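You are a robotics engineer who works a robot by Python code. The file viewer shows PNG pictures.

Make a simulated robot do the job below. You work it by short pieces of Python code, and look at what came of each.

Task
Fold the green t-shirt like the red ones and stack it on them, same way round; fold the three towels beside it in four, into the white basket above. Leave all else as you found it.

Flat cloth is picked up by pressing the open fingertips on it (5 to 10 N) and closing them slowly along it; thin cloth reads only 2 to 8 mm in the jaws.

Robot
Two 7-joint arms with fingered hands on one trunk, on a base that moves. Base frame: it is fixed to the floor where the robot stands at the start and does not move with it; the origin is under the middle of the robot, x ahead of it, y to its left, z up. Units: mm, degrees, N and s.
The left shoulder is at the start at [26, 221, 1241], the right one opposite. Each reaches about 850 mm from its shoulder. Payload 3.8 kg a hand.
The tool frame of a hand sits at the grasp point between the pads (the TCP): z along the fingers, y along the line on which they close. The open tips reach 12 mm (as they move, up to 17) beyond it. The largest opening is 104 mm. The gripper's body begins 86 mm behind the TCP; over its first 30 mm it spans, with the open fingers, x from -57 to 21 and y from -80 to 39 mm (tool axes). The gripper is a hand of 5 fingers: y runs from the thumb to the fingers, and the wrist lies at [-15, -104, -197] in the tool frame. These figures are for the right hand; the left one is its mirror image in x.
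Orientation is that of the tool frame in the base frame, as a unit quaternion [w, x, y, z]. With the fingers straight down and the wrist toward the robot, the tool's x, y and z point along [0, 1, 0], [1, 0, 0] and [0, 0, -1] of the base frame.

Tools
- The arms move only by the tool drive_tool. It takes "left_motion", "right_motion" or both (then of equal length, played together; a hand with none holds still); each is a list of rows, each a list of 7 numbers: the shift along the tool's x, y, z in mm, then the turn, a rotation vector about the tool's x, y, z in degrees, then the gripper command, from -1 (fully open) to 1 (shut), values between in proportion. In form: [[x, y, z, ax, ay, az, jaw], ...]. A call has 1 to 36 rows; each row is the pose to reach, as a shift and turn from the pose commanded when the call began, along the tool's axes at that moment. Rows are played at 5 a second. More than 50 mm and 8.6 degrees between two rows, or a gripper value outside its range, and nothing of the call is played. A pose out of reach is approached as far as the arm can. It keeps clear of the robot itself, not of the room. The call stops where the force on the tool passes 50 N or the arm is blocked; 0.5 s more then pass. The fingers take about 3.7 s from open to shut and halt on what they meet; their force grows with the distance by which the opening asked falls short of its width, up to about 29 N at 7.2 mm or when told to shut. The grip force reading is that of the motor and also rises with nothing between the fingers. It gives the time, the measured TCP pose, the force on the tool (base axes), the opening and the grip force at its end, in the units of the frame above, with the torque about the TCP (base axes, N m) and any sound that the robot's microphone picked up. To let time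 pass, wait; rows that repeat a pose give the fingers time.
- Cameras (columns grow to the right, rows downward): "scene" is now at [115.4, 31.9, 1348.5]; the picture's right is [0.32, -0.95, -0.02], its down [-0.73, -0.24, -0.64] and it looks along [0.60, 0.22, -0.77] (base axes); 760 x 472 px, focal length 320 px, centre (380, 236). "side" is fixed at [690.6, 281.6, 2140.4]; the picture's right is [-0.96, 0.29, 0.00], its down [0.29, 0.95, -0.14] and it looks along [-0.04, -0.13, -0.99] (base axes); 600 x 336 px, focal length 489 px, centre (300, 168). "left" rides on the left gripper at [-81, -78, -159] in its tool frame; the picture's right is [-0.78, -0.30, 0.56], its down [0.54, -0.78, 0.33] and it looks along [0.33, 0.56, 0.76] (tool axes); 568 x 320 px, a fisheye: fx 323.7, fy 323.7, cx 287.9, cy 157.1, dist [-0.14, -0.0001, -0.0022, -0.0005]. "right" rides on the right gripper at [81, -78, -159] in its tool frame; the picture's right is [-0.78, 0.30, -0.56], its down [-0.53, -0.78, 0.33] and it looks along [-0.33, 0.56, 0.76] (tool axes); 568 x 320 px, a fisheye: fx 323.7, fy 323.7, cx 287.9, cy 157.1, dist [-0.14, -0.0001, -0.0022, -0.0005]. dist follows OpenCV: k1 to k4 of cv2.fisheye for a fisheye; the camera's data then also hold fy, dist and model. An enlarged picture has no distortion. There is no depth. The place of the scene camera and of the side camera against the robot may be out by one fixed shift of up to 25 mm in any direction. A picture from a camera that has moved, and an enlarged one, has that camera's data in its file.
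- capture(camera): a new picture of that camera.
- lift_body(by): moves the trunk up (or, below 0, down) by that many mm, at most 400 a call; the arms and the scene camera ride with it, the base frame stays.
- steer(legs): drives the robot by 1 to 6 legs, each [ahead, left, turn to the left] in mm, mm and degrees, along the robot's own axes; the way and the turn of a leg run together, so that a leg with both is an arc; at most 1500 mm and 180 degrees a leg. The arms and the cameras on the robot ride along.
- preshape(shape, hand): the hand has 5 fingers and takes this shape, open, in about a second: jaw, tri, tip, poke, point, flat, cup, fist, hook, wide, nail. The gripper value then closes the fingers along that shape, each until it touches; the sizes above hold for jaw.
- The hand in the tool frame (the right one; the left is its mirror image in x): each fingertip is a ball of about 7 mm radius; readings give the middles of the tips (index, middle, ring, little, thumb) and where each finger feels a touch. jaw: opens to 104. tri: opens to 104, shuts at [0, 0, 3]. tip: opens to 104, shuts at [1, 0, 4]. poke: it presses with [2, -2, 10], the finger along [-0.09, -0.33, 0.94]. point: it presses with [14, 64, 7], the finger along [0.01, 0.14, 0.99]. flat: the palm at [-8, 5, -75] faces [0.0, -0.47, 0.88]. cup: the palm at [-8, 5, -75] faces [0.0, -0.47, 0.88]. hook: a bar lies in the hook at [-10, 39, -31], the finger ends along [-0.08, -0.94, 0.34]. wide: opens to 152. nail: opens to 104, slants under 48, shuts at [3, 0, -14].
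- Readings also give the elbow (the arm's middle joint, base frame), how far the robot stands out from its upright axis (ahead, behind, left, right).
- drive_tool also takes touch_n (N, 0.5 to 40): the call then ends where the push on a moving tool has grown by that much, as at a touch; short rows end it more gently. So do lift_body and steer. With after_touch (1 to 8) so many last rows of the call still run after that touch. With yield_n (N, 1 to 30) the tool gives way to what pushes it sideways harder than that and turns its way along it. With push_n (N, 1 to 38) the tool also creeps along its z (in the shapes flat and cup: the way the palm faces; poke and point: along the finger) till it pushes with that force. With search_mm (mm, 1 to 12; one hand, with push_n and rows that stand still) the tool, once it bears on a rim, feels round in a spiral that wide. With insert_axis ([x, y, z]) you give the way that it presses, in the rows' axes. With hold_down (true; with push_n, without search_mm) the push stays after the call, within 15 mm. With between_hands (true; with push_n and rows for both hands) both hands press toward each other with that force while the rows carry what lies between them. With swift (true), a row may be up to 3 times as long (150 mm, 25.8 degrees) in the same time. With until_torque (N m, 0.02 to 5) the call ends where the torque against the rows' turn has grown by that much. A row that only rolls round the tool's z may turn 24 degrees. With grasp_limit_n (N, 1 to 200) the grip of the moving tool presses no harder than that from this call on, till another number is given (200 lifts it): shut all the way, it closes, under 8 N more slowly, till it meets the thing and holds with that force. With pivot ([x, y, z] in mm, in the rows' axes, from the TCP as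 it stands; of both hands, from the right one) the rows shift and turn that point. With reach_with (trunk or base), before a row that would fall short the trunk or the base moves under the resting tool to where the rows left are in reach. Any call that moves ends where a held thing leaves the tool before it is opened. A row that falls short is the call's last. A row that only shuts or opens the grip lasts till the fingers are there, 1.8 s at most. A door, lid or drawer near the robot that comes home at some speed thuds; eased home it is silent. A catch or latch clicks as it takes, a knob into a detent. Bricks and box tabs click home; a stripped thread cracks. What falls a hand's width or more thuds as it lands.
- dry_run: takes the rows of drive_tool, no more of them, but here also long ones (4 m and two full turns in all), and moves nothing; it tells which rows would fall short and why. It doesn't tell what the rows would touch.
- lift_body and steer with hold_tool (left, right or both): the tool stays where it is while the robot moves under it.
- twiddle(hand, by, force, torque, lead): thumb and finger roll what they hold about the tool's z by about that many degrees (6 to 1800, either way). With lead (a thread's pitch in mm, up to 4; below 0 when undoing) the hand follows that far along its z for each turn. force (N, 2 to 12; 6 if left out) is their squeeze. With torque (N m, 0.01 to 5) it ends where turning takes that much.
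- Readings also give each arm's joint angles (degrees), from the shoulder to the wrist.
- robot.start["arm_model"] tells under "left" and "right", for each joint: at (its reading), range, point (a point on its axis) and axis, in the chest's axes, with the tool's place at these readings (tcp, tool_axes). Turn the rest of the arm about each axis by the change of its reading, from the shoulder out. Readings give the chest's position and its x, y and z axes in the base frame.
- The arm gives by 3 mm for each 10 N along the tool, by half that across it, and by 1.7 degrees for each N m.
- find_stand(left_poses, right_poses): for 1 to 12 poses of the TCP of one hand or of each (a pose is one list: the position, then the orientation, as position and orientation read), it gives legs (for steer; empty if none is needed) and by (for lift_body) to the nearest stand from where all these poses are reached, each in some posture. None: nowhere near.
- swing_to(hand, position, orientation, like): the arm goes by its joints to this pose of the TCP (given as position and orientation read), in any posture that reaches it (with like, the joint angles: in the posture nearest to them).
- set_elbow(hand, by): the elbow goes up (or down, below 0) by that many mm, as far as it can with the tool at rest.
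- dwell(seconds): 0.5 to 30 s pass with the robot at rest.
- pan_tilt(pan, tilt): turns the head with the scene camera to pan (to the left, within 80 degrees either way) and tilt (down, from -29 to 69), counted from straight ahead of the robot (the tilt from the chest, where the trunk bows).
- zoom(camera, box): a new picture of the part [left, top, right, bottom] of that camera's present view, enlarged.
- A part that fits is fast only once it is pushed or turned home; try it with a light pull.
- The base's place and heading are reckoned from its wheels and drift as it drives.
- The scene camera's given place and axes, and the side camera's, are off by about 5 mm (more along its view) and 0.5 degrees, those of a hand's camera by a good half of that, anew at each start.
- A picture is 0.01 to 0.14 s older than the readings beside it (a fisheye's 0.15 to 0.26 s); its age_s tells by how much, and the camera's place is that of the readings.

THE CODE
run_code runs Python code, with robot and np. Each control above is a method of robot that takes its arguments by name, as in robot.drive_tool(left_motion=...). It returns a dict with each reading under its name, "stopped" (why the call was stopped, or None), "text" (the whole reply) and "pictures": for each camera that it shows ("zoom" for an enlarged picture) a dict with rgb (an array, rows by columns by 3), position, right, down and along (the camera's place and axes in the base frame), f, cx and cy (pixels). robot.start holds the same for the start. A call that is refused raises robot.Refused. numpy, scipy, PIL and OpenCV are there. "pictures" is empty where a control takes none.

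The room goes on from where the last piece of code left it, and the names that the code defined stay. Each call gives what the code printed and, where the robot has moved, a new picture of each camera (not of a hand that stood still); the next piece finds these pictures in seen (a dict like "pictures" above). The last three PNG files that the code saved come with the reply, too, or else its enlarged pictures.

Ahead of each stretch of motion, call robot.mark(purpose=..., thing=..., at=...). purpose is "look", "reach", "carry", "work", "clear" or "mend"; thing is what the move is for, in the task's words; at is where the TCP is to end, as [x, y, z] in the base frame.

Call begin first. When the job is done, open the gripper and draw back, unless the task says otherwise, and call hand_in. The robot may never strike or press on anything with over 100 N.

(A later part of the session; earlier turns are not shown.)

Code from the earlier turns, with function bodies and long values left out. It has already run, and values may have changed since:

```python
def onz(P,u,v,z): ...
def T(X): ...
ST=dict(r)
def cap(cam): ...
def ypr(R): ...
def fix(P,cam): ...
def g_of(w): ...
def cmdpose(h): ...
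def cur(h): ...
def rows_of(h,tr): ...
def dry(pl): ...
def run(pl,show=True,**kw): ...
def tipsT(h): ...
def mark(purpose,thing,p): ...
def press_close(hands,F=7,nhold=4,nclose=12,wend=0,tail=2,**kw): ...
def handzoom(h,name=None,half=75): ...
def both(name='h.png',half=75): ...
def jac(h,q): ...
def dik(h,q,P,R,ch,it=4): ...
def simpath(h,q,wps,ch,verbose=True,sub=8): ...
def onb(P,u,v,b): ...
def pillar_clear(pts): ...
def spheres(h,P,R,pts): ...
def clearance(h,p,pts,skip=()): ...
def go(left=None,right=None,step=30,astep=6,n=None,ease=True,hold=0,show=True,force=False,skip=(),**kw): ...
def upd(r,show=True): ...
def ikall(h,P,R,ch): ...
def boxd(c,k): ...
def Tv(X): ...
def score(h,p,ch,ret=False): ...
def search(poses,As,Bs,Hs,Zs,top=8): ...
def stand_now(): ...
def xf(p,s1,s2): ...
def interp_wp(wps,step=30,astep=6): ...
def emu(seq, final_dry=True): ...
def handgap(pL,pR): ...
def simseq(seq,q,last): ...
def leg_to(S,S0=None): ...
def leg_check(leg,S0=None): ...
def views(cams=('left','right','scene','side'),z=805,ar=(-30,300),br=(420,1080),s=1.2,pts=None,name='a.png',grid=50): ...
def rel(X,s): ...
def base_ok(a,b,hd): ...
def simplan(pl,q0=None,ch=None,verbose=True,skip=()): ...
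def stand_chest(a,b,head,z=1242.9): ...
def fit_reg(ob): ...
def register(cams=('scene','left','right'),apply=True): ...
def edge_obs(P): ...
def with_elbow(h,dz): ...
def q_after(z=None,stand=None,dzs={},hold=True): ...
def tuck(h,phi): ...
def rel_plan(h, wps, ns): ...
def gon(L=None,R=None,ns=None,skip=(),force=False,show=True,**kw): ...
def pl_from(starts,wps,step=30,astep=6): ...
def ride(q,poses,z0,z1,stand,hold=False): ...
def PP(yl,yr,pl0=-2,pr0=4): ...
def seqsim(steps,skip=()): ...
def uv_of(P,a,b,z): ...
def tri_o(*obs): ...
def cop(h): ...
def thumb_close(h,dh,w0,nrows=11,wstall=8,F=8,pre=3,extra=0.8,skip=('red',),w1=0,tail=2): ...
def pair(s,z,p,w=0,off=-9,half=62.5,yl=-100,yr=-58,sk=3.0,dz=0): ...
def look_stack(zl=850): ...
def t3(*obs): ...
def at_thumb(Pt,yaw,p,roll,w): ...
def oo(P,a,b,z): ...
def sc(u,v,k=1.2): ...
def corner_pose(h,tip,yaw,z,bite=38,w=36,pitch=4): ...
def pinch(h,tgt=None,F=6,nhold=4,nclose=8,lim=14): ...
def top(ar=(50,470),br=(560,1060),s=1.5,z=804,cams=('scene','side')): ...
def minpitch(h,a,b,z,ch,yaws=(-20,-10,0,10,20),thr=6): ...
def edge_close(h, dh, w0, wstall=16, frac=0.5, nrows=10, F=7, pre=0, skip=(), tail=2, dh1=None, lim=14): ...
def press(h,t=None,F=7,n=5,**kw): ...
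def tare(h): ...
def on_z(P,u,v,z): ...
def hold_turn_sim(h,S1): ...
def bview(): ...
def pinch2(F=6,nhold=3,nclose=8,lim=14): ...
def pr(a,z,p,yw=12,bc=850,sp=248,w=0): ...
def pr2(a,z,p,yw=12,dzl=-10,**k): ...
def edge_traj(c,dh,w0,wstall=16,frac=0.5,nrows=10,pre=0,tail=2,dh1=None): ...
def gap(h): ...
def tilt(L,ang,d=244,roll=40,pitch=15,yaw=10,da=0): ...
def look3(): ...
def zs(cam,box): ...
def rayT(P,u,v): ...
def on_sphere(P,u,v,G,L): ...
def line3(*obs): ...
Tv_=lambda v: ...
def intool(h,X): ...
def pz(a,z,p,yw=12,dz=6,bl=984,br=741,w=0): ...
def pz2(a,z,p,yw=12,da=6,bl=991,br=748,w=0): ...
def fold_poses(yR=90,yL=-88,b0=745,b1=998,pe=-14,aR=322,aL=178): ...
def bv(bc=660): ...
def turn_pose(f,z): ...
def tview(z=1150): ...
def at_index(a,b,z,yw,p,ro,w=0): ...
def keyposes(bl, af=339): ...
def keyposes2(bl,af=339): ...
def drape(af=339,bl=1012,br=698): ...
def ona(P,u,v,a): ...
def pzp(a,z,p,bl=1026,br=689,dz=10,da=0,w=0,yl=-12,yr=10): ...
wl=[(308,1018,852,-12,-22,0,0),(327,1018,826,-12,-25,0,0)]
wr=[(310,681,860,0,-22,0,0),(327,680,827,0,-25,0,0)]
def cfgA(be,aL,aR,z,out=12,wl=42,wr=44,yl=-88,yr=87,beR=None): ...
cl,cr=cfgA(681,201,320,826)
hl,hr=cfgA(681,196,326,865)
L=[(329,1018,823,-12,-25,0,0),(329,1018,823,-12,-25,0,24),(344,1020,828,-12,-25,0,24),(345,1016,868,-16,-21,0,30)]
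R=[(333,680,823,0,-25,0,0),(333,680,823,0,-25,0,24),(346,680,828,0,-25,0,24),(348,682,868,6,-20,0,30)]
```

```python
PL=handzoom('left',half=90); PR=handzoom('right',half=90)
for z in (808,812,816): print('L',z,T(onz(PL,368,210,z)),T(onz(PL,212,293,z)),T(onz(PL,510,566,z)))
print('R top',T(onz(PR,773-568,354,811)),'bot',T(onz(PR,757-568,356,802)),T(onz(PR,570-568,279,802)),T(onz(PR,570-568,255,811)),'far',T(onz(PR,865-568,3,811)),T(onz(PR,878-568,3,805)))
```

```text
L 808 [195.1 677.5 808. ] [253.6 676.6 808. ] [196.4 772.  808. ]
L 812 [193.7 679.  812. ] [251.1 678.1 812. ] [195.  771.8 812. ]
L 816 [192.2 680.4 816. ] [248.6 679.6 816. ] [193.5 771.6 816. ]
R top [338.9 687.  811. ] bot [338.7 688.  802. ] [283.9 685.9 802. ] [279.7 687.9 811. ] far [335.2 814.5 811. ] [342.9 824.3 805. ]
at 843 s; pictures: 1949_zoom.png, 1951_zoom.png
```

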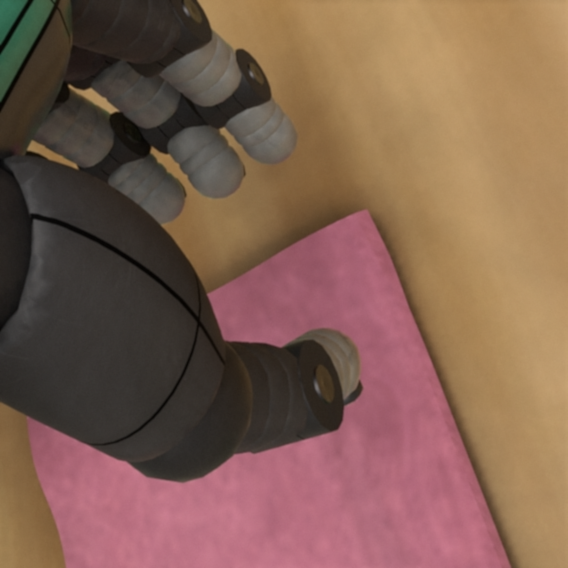

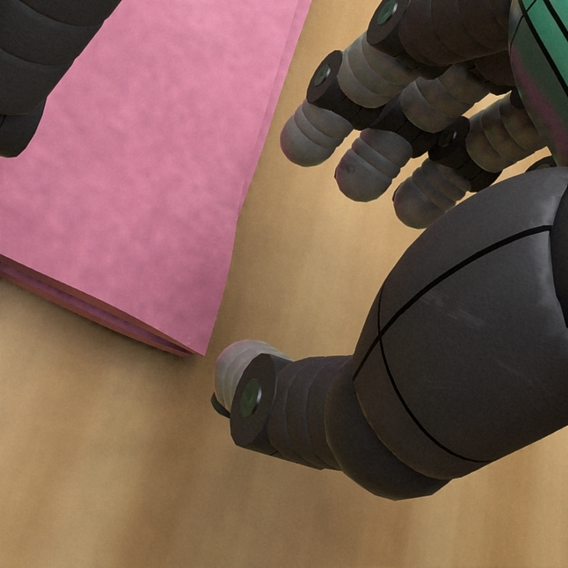

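```python
cl,cr=cfgA(678,205,321,819,beR=687); print(cl,cr)
mark('reach','pink towel',cr[:3])
r=go([cl],[cr],step=14,skip=('table',))
both(half=70)
```

```text
(205, 694.0, 819, -88, -5, 0, 42) (321, 704.0, 819, 87, 5, 0, 44)
sim l err 0 limit margin 21(j2) end q [ 42  -1 -52  62  55 -69 -53] elb [ -45  980 1050] {}
sim r err 0 limit margin 37(j2) end q [ 48  14 -32  44  74 -72 -82] elb [  16  513 1078] {'shelf': (40, 'hand5'), 'basket': (63, 'hand5')}
sim arms gap 31 ('hand1', 'hand1', 4)
dry: 5 rows; every row is in reach
t 844.9 stopped: None
  l T [204.5 693.9 818.8] ypr [-87.9  -4.9   0.1] F [-0.   0.1  0.3] w 40.8 g 0.0 q [ 42  -1 -52  62  54 -70 -53] elb [ -45  980 1049]
  r T [320.9 703.9 819.4] ypr [86.8  5.  -0.1] F [ 0.8 -0.6  1. ] w 43.5 g 0.1 q [ 47  14 -32  44  74 -72 -81] elb [  14  512 1076]
at 845 s; pictures: scene, right, left, side, h.png
```

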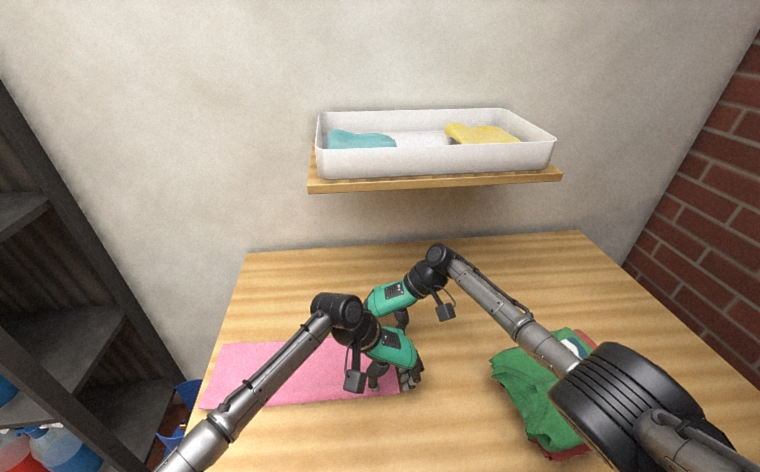

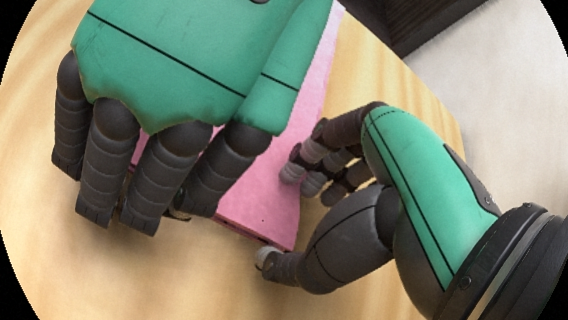

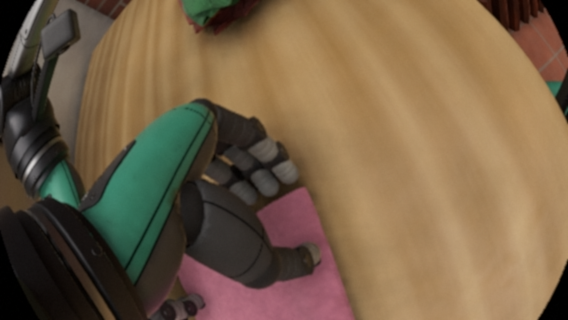

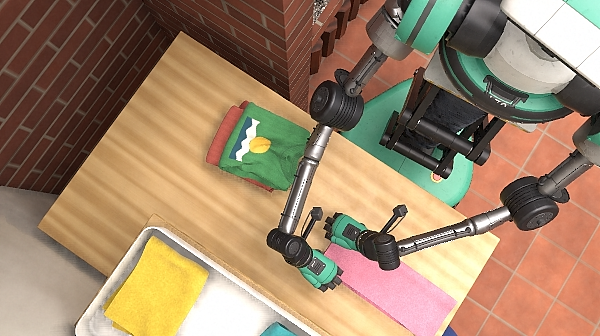

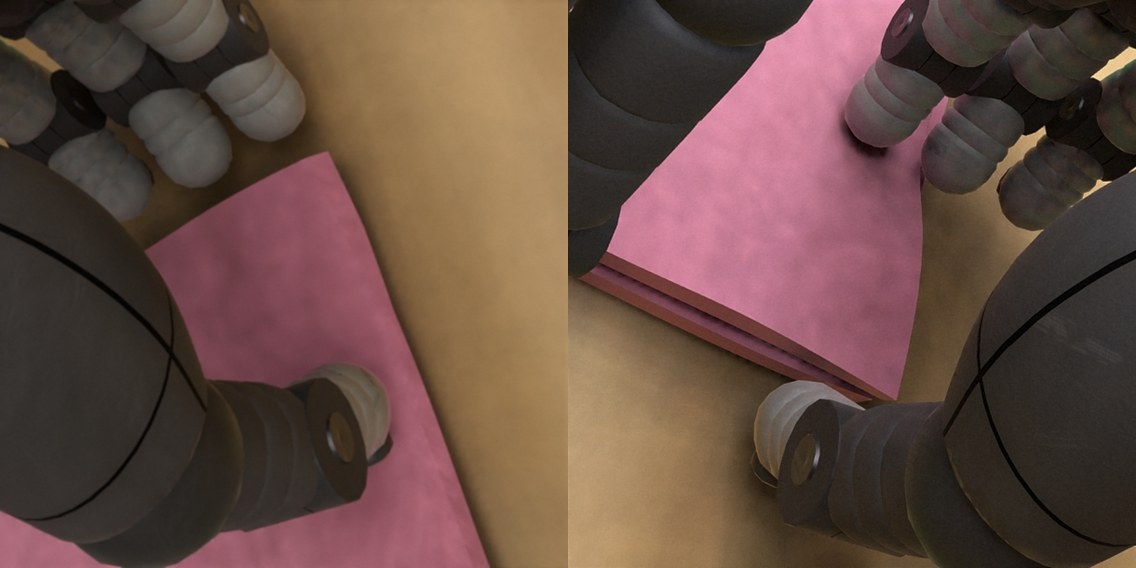

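```python
cl=cur('left').copy(); cr=cur('right').copy(); cr[0]-=3.5
pl={'left':edge_traj(cl,-5,42,wstall=11,frac=.45,pre=2),'right':edge_traj(cr,5,44,wstall=11,frac=.55,pre=2)}
print(np.round(pl['left'][[0,6,-1]],1),np.round(pl['right'][[0,6,-1]],1))
ok,_=simplan(pl,skip=('table',)); assert ok
mark('reach','pink towel',pl['right'][-1][:3])
r=run(pl,push_n=9,grasp_limit_n=14)
both(half=60)
```

```text
[[204.5 693.9 818.9 -87.9  -5.1   0.1  42. ]
 [204.5 694.7 818.9 -87.9  -8.2   0.1  21. ]
 [204.5 695.1 818.9 -87.9 -11.5   0.1   0. ]] [[317.4 703.9 819.4  86.8   4.9  -0.1  44. ]
 [317.4 704.9 819.3  86.8   8.   -0.1  22. ]
 [317.5 705.3 819.3  86.8  11.5  -0.1   0. ]]
sim l err 0 limit margin 19(j2) end q [ 45  -3 -55  60  50 -72 -49] elb [ -36  967 1059] {}
sim r err 0 limit margin 37(j2) end q [ 46  15 -28  43  79 -72 -87] elb [   9  509 1071] {}
sim arms gap 26 ('hand1', 'hand1', 9)
t 848.2 stopped: None
  l T [204.5 692.8 814.3] ypr [-88.  -11.   -0.2] F [ 1.  -3.5  9.1] w 13.8 g 13.6 q [ 45  -4 -54  58  51 -71 -50] elb [ -37  964 1059]
  r T [318.6 707.2 815.9] ypr [86.7 12.3 -0.1] F [ 1.5  0.5 10.1] w 16.2 g 14.0 q [ 46  14 -28  40  79 -72 -89] elb [  12  515 1073]
   ['left_touch: [[-10.0, 12.4, 12.1], [7.4, 12.1, 11.8], -, -, -]']
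at 848 s; pictures: scene, right, left, side, h.png
```

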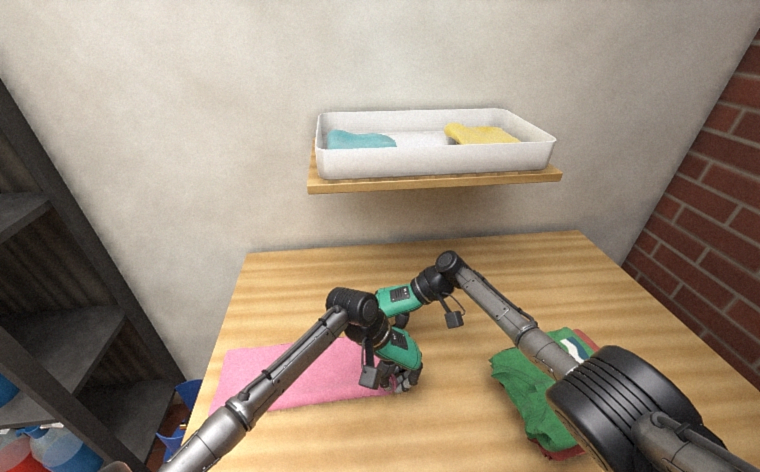

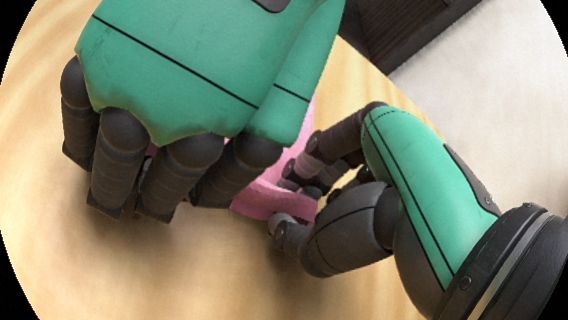

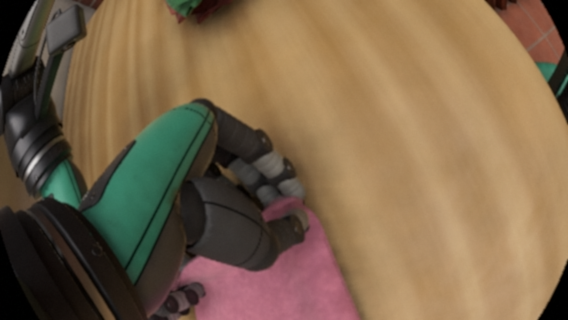

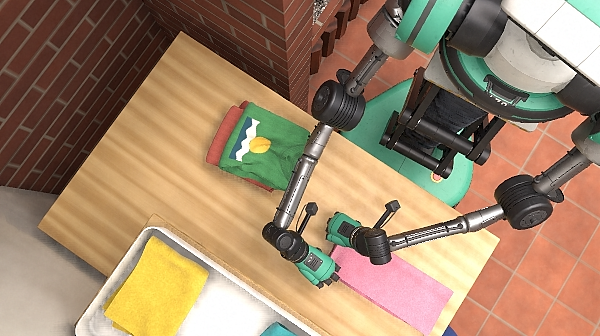

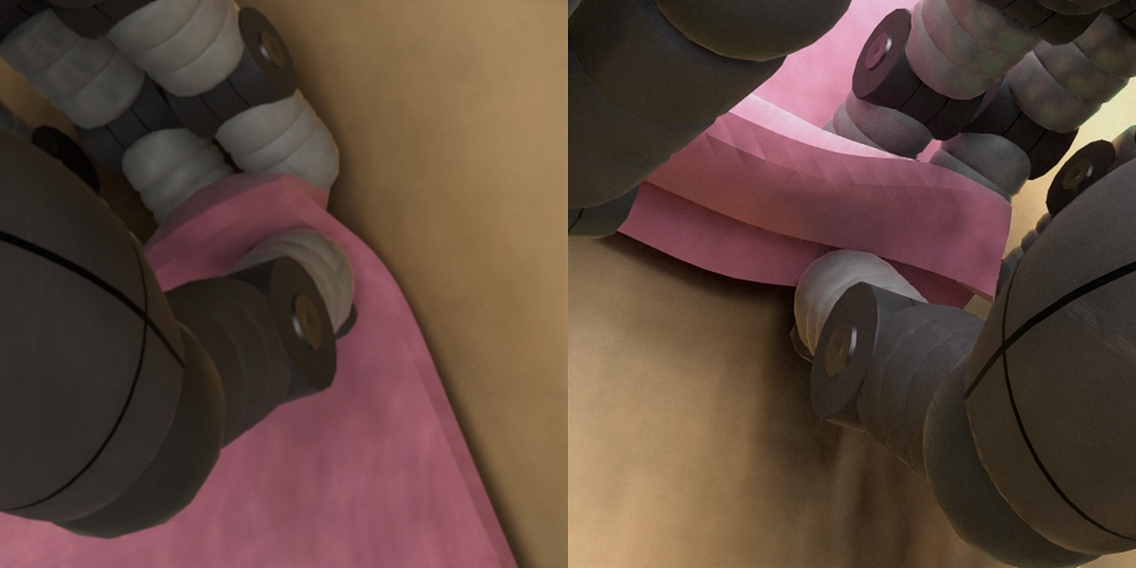

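```python
mark('work','pink towel',(320,730,880))
r=go([(204.5,695,832,-88,-10,0,0),(204,718,878,-88,-3,0,0)],[(319,709,833,87,11,0,0),(319,732,880,87,4,0,0)],step=14,astep=5,skip=('table',))
top(ar=(100,450),br=(620,1100),s=1.9)
both(half=80)
```

```text
sim l err 0 limit margin 19(j2) end q [ 42   5 -48  75  57 -77 -49] elb [ -46 1010 1050] {}
sim r err 0 limit margin 36(j2) end q [ 48  15 -33  56  71 -76 -70] elb [  16  507 1081] {'shelf': (30, 'hand5'), 'basket': (49, 'hand5')}
sim arms gap 28 ('hand1', 'hand1', 0)
dry: 7 rows; every row is in reach
t 850.1 stopped: None
  l T [204.2 719.8 875.7] ypr [-88.   -3.7   0.1] F [ 1.4 -0.1  0.1] w 12.7 g 14.1 q [ 45   7 -52  75  60 -75 -47] elb [ -39 1020 1057]
  r T [318.1 732.  876.9] ypr [87.3  3.3  0.1] F [-0.9 -0.8  0.1] w 10.3 g 14.3 q [ 48  15 -33  56  71 -76 -69] elb [  17  508 1080]
at 850 s; pictures: scene, right, left, side, a.png, h.png
```

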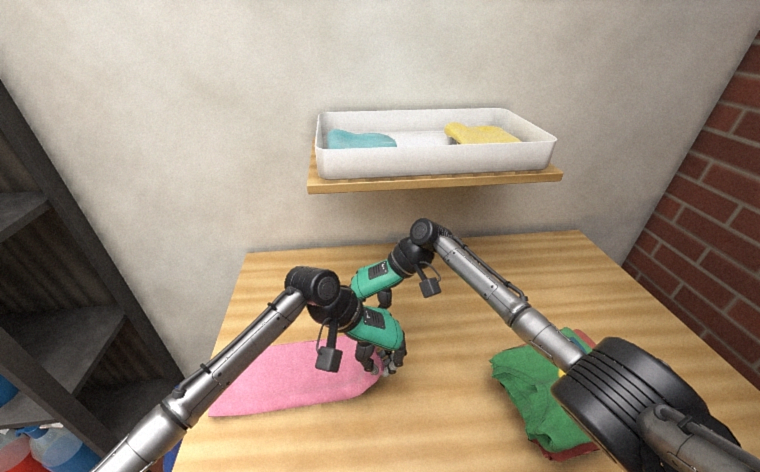

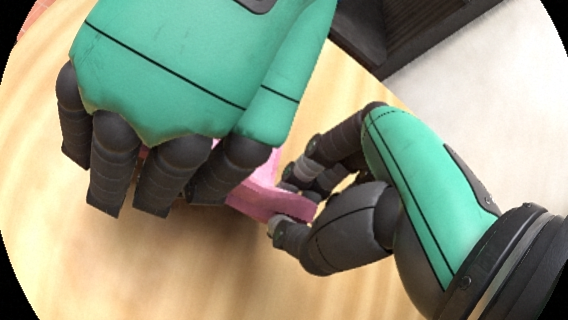

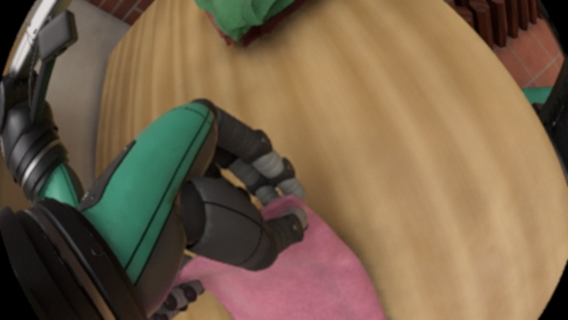

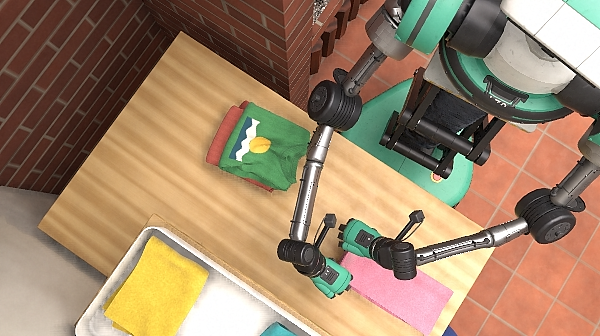

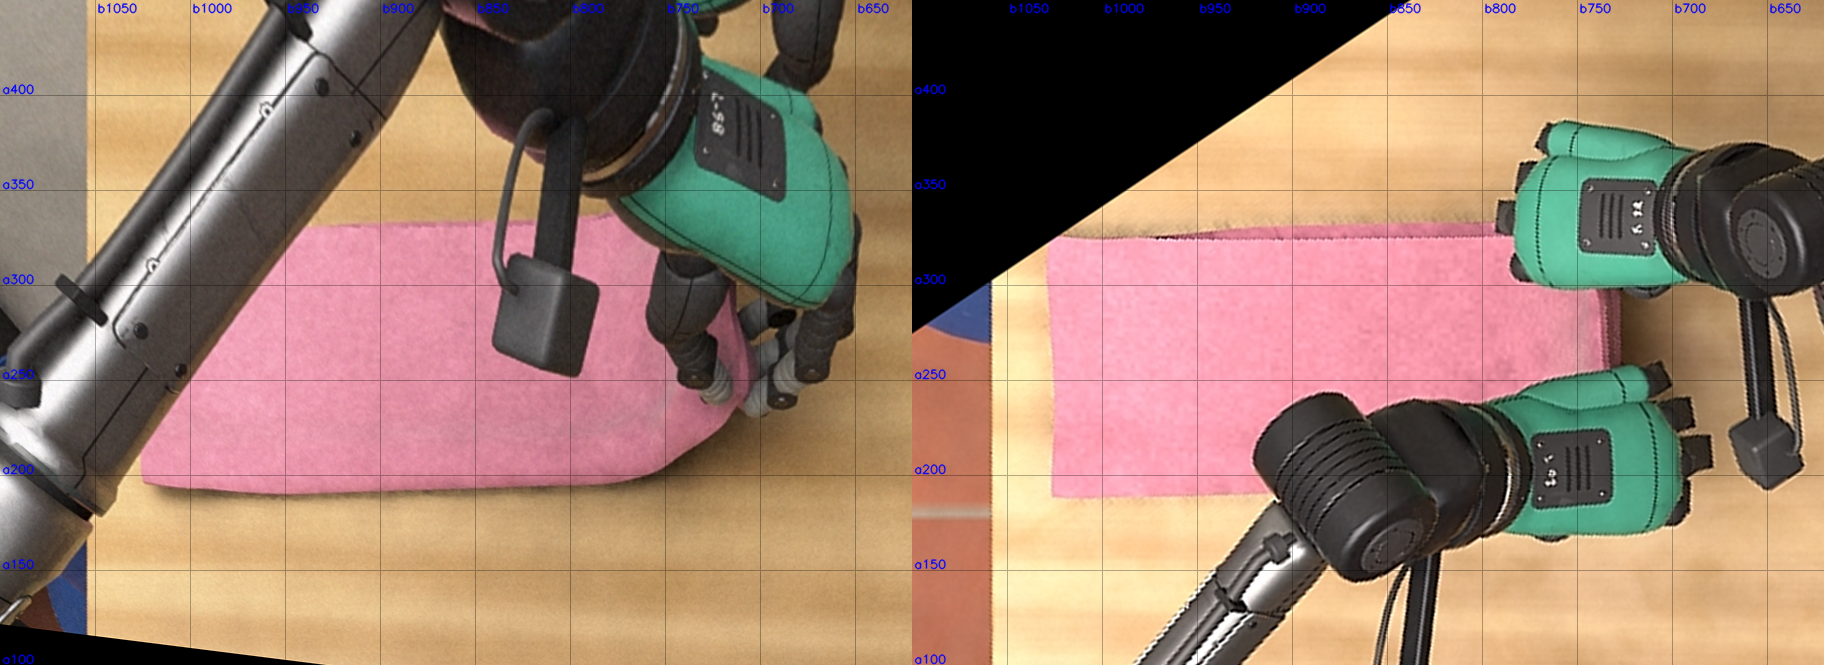

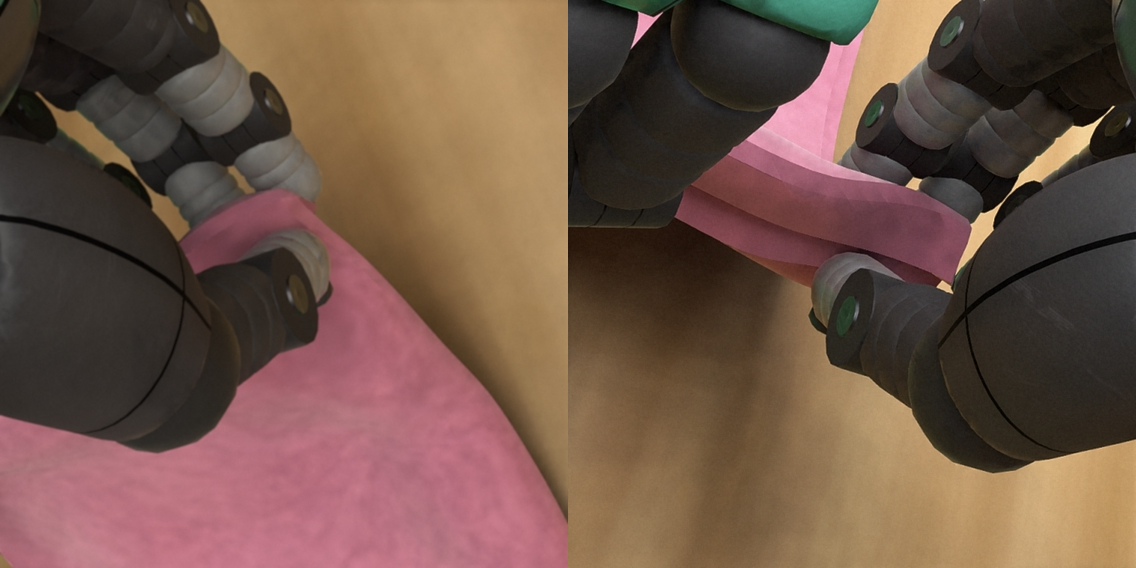

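```python
import io,contextlib
def holdsim(q,po,s0,s1,z=1262.9,n=8,skip=('table',),verbose=False):
    txt=[]
    for t in np.linspace(0,1,n+1)[1:]:
        s=np.array(s0)+(np.array(s1)-np.array(s0))*t
        buf=io.StringIO()
        with contextlib.redirect_stdout(buf): ok,q=simplan({h:np.array([po[h]]*2) for h in po},q0=q,ch=stand_chest(*s,z=z),skip=skip)
        if verbose and (t==1 or not ok): print(round(t,2),ok,buf.getvalue())
    return q
for st in [(-248,768,15),(-248,768,20),(-248,768,25),(-230,800,15),(-230,800,20),(-230,800,25),(-220,830,15),(-220,830,20),(-220,860,15)]:
    ch=stand_chest(*st,z=1263)
    K=[('left',(202,850,938,-88,8,0,0)),('right',(316,860,938,84,-4,0,0)),('left',(199,1000,842,-88,20,0,0)),('left',(199,1000,842,-80,20,0,0)),('right',(313,1010,842,76,-14,0,0)),('right',(313,1010,842,76,-5,0,0)),('right',(313,1010,842,66,-14,0,0))]
    print(st,int(base_ok(*st)),[int(score(h,p,ch)) for h,p in K])
```

```text
(-248, 768, 15) 96 [47, 13, 25, 32, -99, -99, -99]
(-248, 768, 20) 112 [42, 13, 18, 26, -99, 10, -99]
(-248, 768, 25) 115 [34, 13, -99, 19, 6, 21, 13]
(-230, 800, 15) 76 [49, 13, 34, 39, -99, 19, 10]
(-230, 800, 20) 79 [41, 13, 28, 35, 17, 27, 21]
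(-230, 800, 25) 85 [34, 13, 21, 29, 26, 33, 28]
(-220, 830, 15) 53 [46, 13, 38, 43, 21, 29, 24]
(-220, 830, 20) 58 [39, 13, 33, 39, 28, 33, 31]
(-220, 860, 15) 44 [42, 13, 40, 45, 28, 33, 30]
at 850 s; pictures: none, as the robot has not moved
```

```python
wl=[(203,778,918,-88,2,0,0),(202,840,936,-88,7,0,0)]; wr=[(317,790,919,86,0,0,0),(316,851,937,84,-4,0,0)]
mark('work','pink towel',wr[-1][:3])
r=go(wl,wr,step=22,astep=5,skip=('table',),show=False)
s0=np.array(stand_now()); s1=np.array([-228,805,21.])
hm=np.radians((s0[2]+s1[2])/2); d=s1[:2]-s0[:2]; leg=[d[0]*np.cos(hm)+d[1]*np.sin(hm),-d[0]*np.sin(hm)+d[1]*np.cos(hm),s1[2]-s0[2]]; print(leg)
q={h:np.array(ST[h+'_joint angles'],float) for h in ('left','right')}
q=holdsim(q,{h:cur(h) for h in q},s0,s1,verbose=True)
print(min(base_ok(*(s0+(s1-s0)*t)) for t in np.linspace(0,1,10)))
top(ar=(100,450),br=(620,1100),s=1.9)
```

```text
sim l err 0 limit margin 31(j2) end q [ 38  25 -37  90  77 -81 -56] elb [ -77 1111 1054] {}
sim r err 0 limit margin 24(j2) end q [ 59   2 -42  52  60 -76 -50] elb [  44  583 1118] {'shelf': (22, 'hand5'), 'basket': (28, 'hand5'), 'bskL': (45, 'hand5')}
sim arms gap 29 ('hand1', 'hand1', 0)
dry: 8 rows; every row is in reach
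[np.float64(28.13945860590747), np.float64(31.60166706408363), np.float64(16.33524521745202)]
1.0 True sim l err 0 limit margin 27(j2) end q [ 46   5 -49  78  73 -81 -59] elb [ -85 1099 1063] {}
sim r err 0 limit margin 34(j6) end q [ 39  30 -29  87  63 -80 -37] elb [  84  544 1069] {'shelf': (25, 'hand5'), 'basket': (28, 'hand5'), 'bskL': (44, 'hand5')}
sim arms gap 32 ('hand1', 'hand1', 0)

74.39519301950698
at 852 s; pictures: scene, right, left, side, a.png
```

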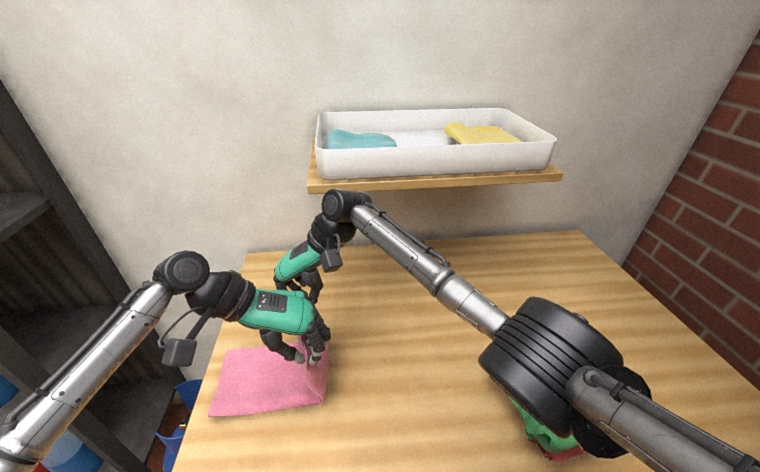

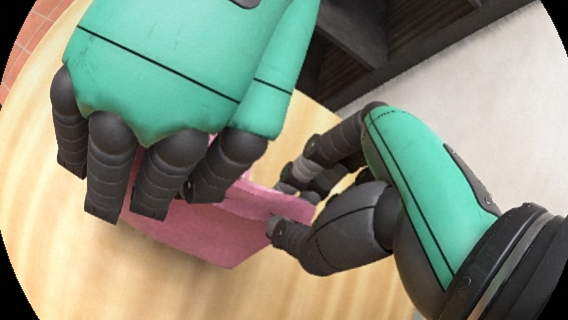

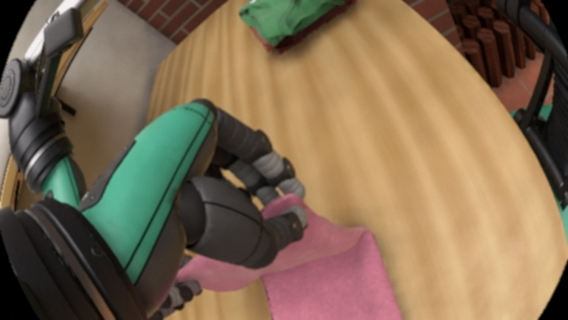

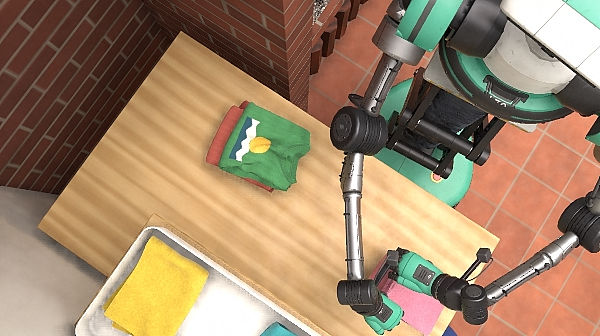

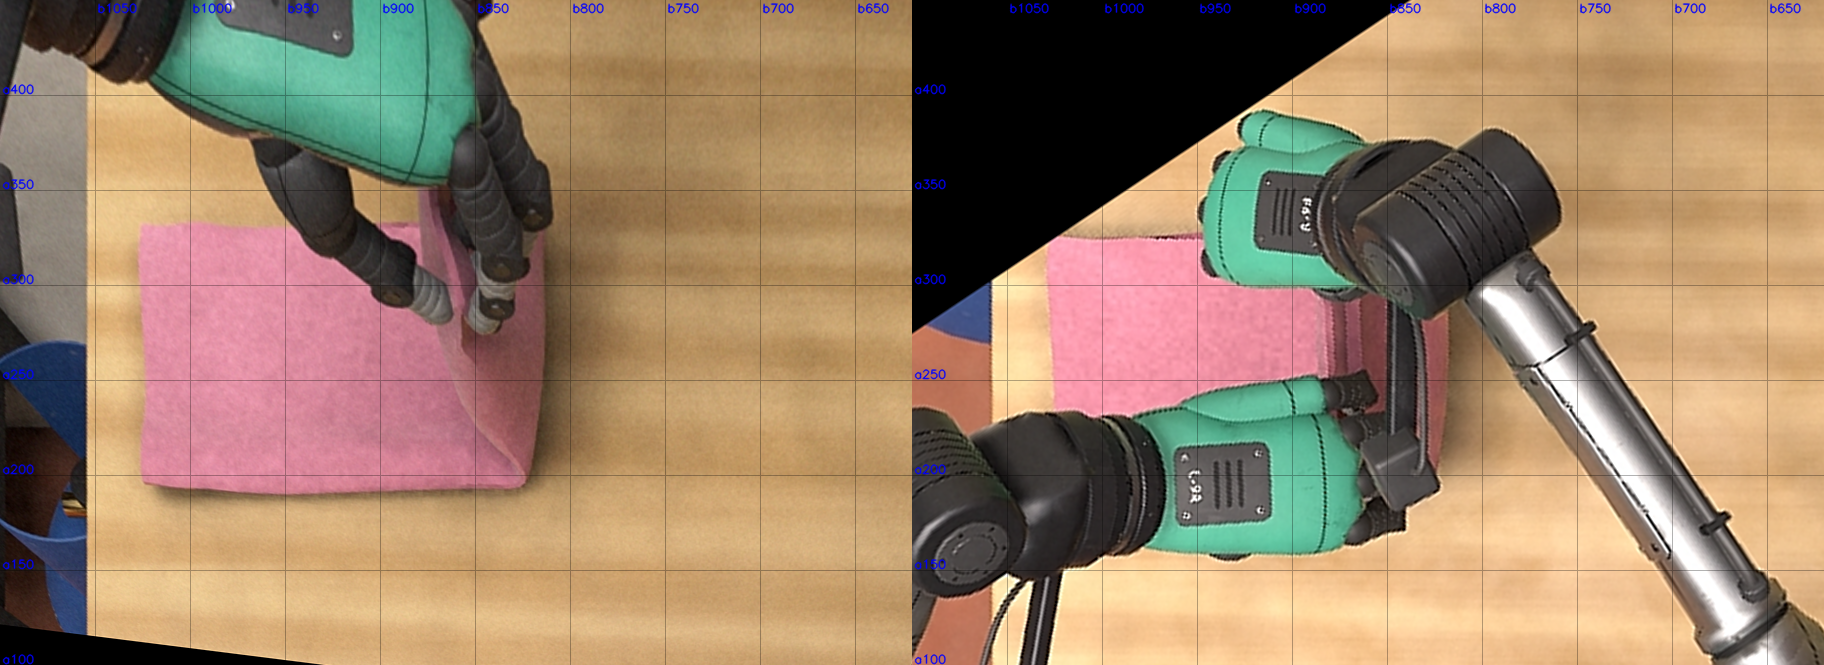

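```python
mark('work','pink towel',cur('right')[:3])
r=upd(robot.steer(legs=[[28,32,16.3]],hold_tool='both'))
print(stand_now())
wl=[(200,895,918,-87,13,0,0),(198.5,950,880,-86,18,0,0)]; wr=[(314,906,919,81,-8,0,0),(312.5,961,881,78,-12,0,0)]
mark('work','pink towel',wr[-1][:3])
r=go(wl,wr,step=20,astep=5,skip=('table',))
top(ar=(130,400),br=(780,1080),s=2.8)
both(half=110)
```

```text
t 855.7 stopped: None
  l T [202.4 844.9 935.8] ypr [-87.3   7.2  -0.2] F [3.4 0.1 0.1] w 10.8 g 13.7 q [ 46   4 -49  76  73 -82 -60] elb [ -88 1098 1065]
  r T [316.2 856.8 937.2] ypr [84.7 -3.9  0.2] F [-2.4 -0.8  0.3] w 9.5 g 14.4 q [ 40  31 -30  86  64 -80 -38] elb [  86  548 1072]
(np.float64(-230.9010527392223), np.float64(805.4075626792961), np.float64(21.56475478254798))
sim l err 0 limit margin 27(j2) end q [ 40  13 -39  67  85 -82 -82] elb [-126 1135 1048] {}
sim r err 0 limit margin 35(j6) end q [ 49  13 -42  65  48 -74 -27] elb [  98  651 1080] {'shelf': (26, 'hand5'), 'basket': (29, 'hand5'), 'bskL': (33, 'hand5')}
sim arms gap 31 ('hand1', 'hand1', 0)
dry: 8 rows; every row is in reach
t 857.8 stopped: None
  l T [199.4 950.  879.9] ypr [-85.8  18.   -0. ] F [ 2.5 -0.6  0. ] w 11.1 g 14.2 q [ 40  12 -38  67  85 -82 -82] elb [-126 1134 1048]
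  r T [311.4 961.5 881.4] ypr [ 78.2 -12.    0.2] F [-2.3 -0.8  0.2] w 9.2 g 14.0 q [ 49  13 -42  66  48 -75 -27] elb [  97  651 1079]
Traceback (most recent call last):
  File "code410", line 8, in <module>
    both(half=110)
    ~~~~^^^^^^^^^^
  File "code21", line 19, in both
    def both(name='h.png',half=75): sv(np.hstack([handzoom('left',half=half)['rgb'],handzoom('right',half=half)['rgb']]),name)
                                                  ~~~~~~~~^^^^^^^^^^^^^^^^^^
  File "code21", line 16, in handzoom
    z=zm(h,[u-half,v-half,u+half,v+half])
  File "code14", line 5, in zm
    def zm(cam,box): return fix(robot.zoom(camera=cam,box=[float(x) for x in box])['pictures']['zoom'],cam)
                                ~~~~~~~~~~^^^^^^^^^^^^^^^^^^^^^^^^^^^^^^^^^^^^^^^^
Refused: 326.2762105411698 is not a number from 0 to 320
at 858 s; pictures: scene, right, left, side, a.png
```

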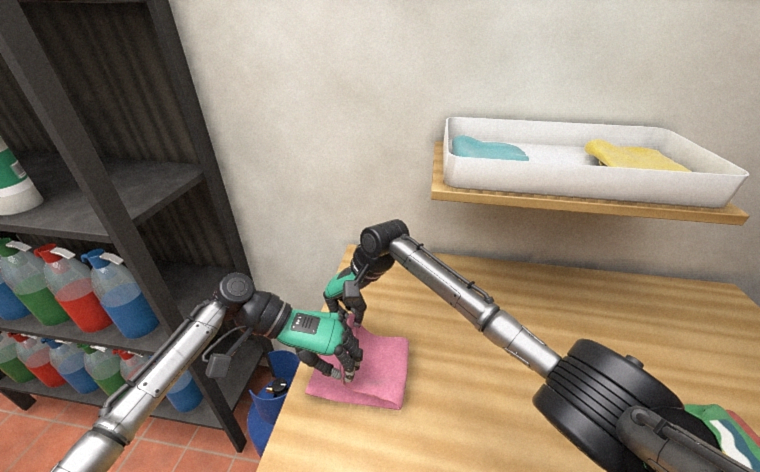

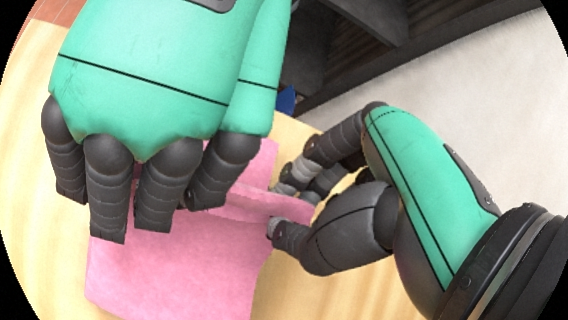

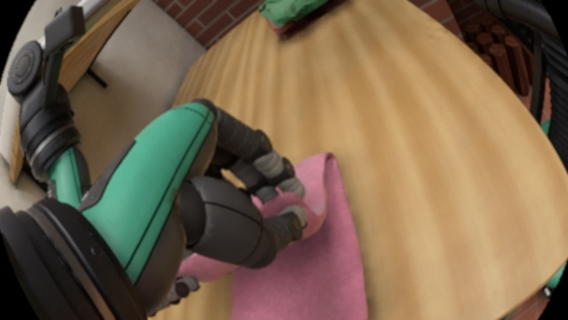

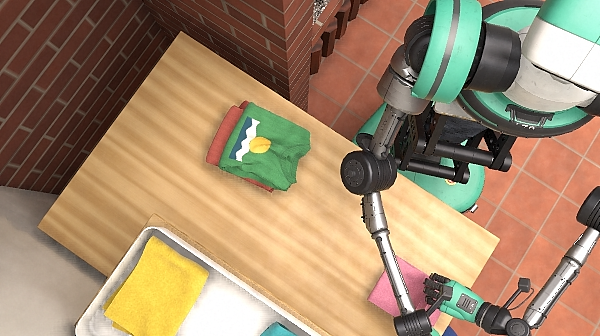

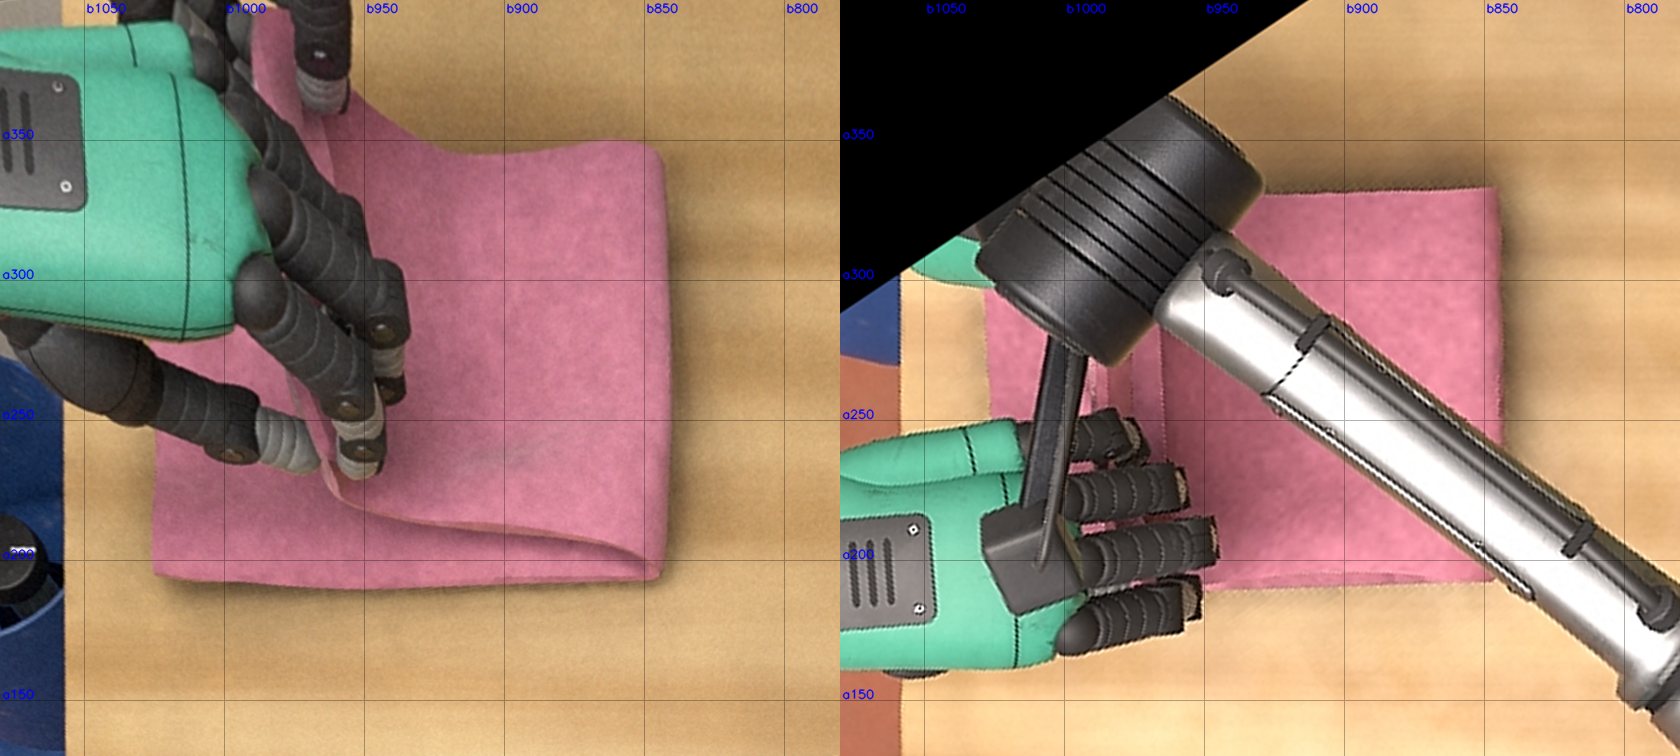

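```python
both(half=100)
PL=cap('left'); PR=cap('right')
print(T(onz(PL,366,319,812)),T(onz(PL,357,240,812)),T(onz(PR,277,141,811)), T(onz(PR,85,297,812)),T(onz(PR,250,318,815)))
```

```text
[ 193.7 1009.9  812. ] [189.9 942.4 812. ] [ 324.2 1031.   811. ] [196.3 847.2 812. ] [339.  874.5 815. ]
at 858 s; pictures: h.png
```

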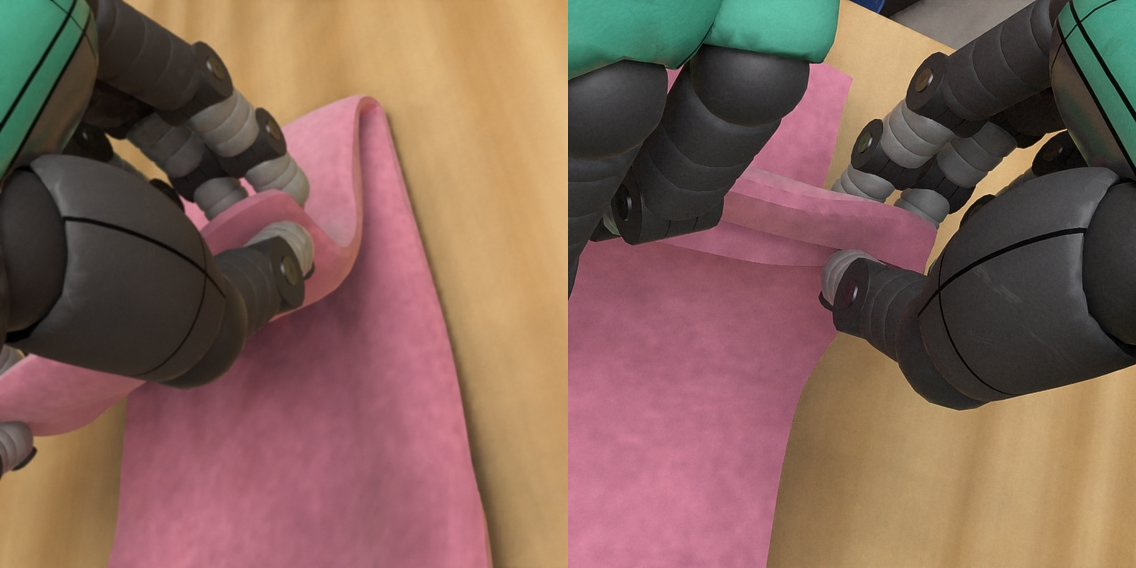

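```python
wl=[(199,968,860,-86,21,0,0),(198.5,978,840,-86,24,0,0)]; wr=[(310,979,861,78,-16,0,0),(309,989,841,78,-20,0,0)]
mark('work','pink towel',wr[-1][:3])
r=go(wl,wr,step=14,astep=5,skip=('table',))
top(ar=(130,400),br=(780,1080),s=2.8)
both(half=100)
```

```text
sim l err 0 limit margin 30(j6) end q [ 41  11 -35  52  90 -84 -96] elb [-119 1129 1050] {}
sim r err 0 limit margin 24(j2) end q [ 56   1 -46  43  45 -72 -29] elb [  96  716 1106] {'shelf': (61, 'hand5')}
sim arms gap 31 ('hand0', 'hand3', 2)
dry: 6 rows; every row is in reach
t 860.1 stopped: None
  l T [198.7 978.7 839.3] ypr [-86.   23.9  -0.1] F [ 1.4 -0.7  0.1] w 11.1 g 13.9 q [ 41  10 -35  52  90 -84 -96] elb [-119 1128 1050]
  r T [308.9 987.7 840.3] ypr [ 77.9 -19.9  -0.1] F [-0.9 -0.7  0.4] w 6.8 g 14.1 q [ 55   2 -46  44  44 -72 -29] elb [  96  714 1103]
at 860 s; pictures: scene, right, left, side, a.png, h.png
```

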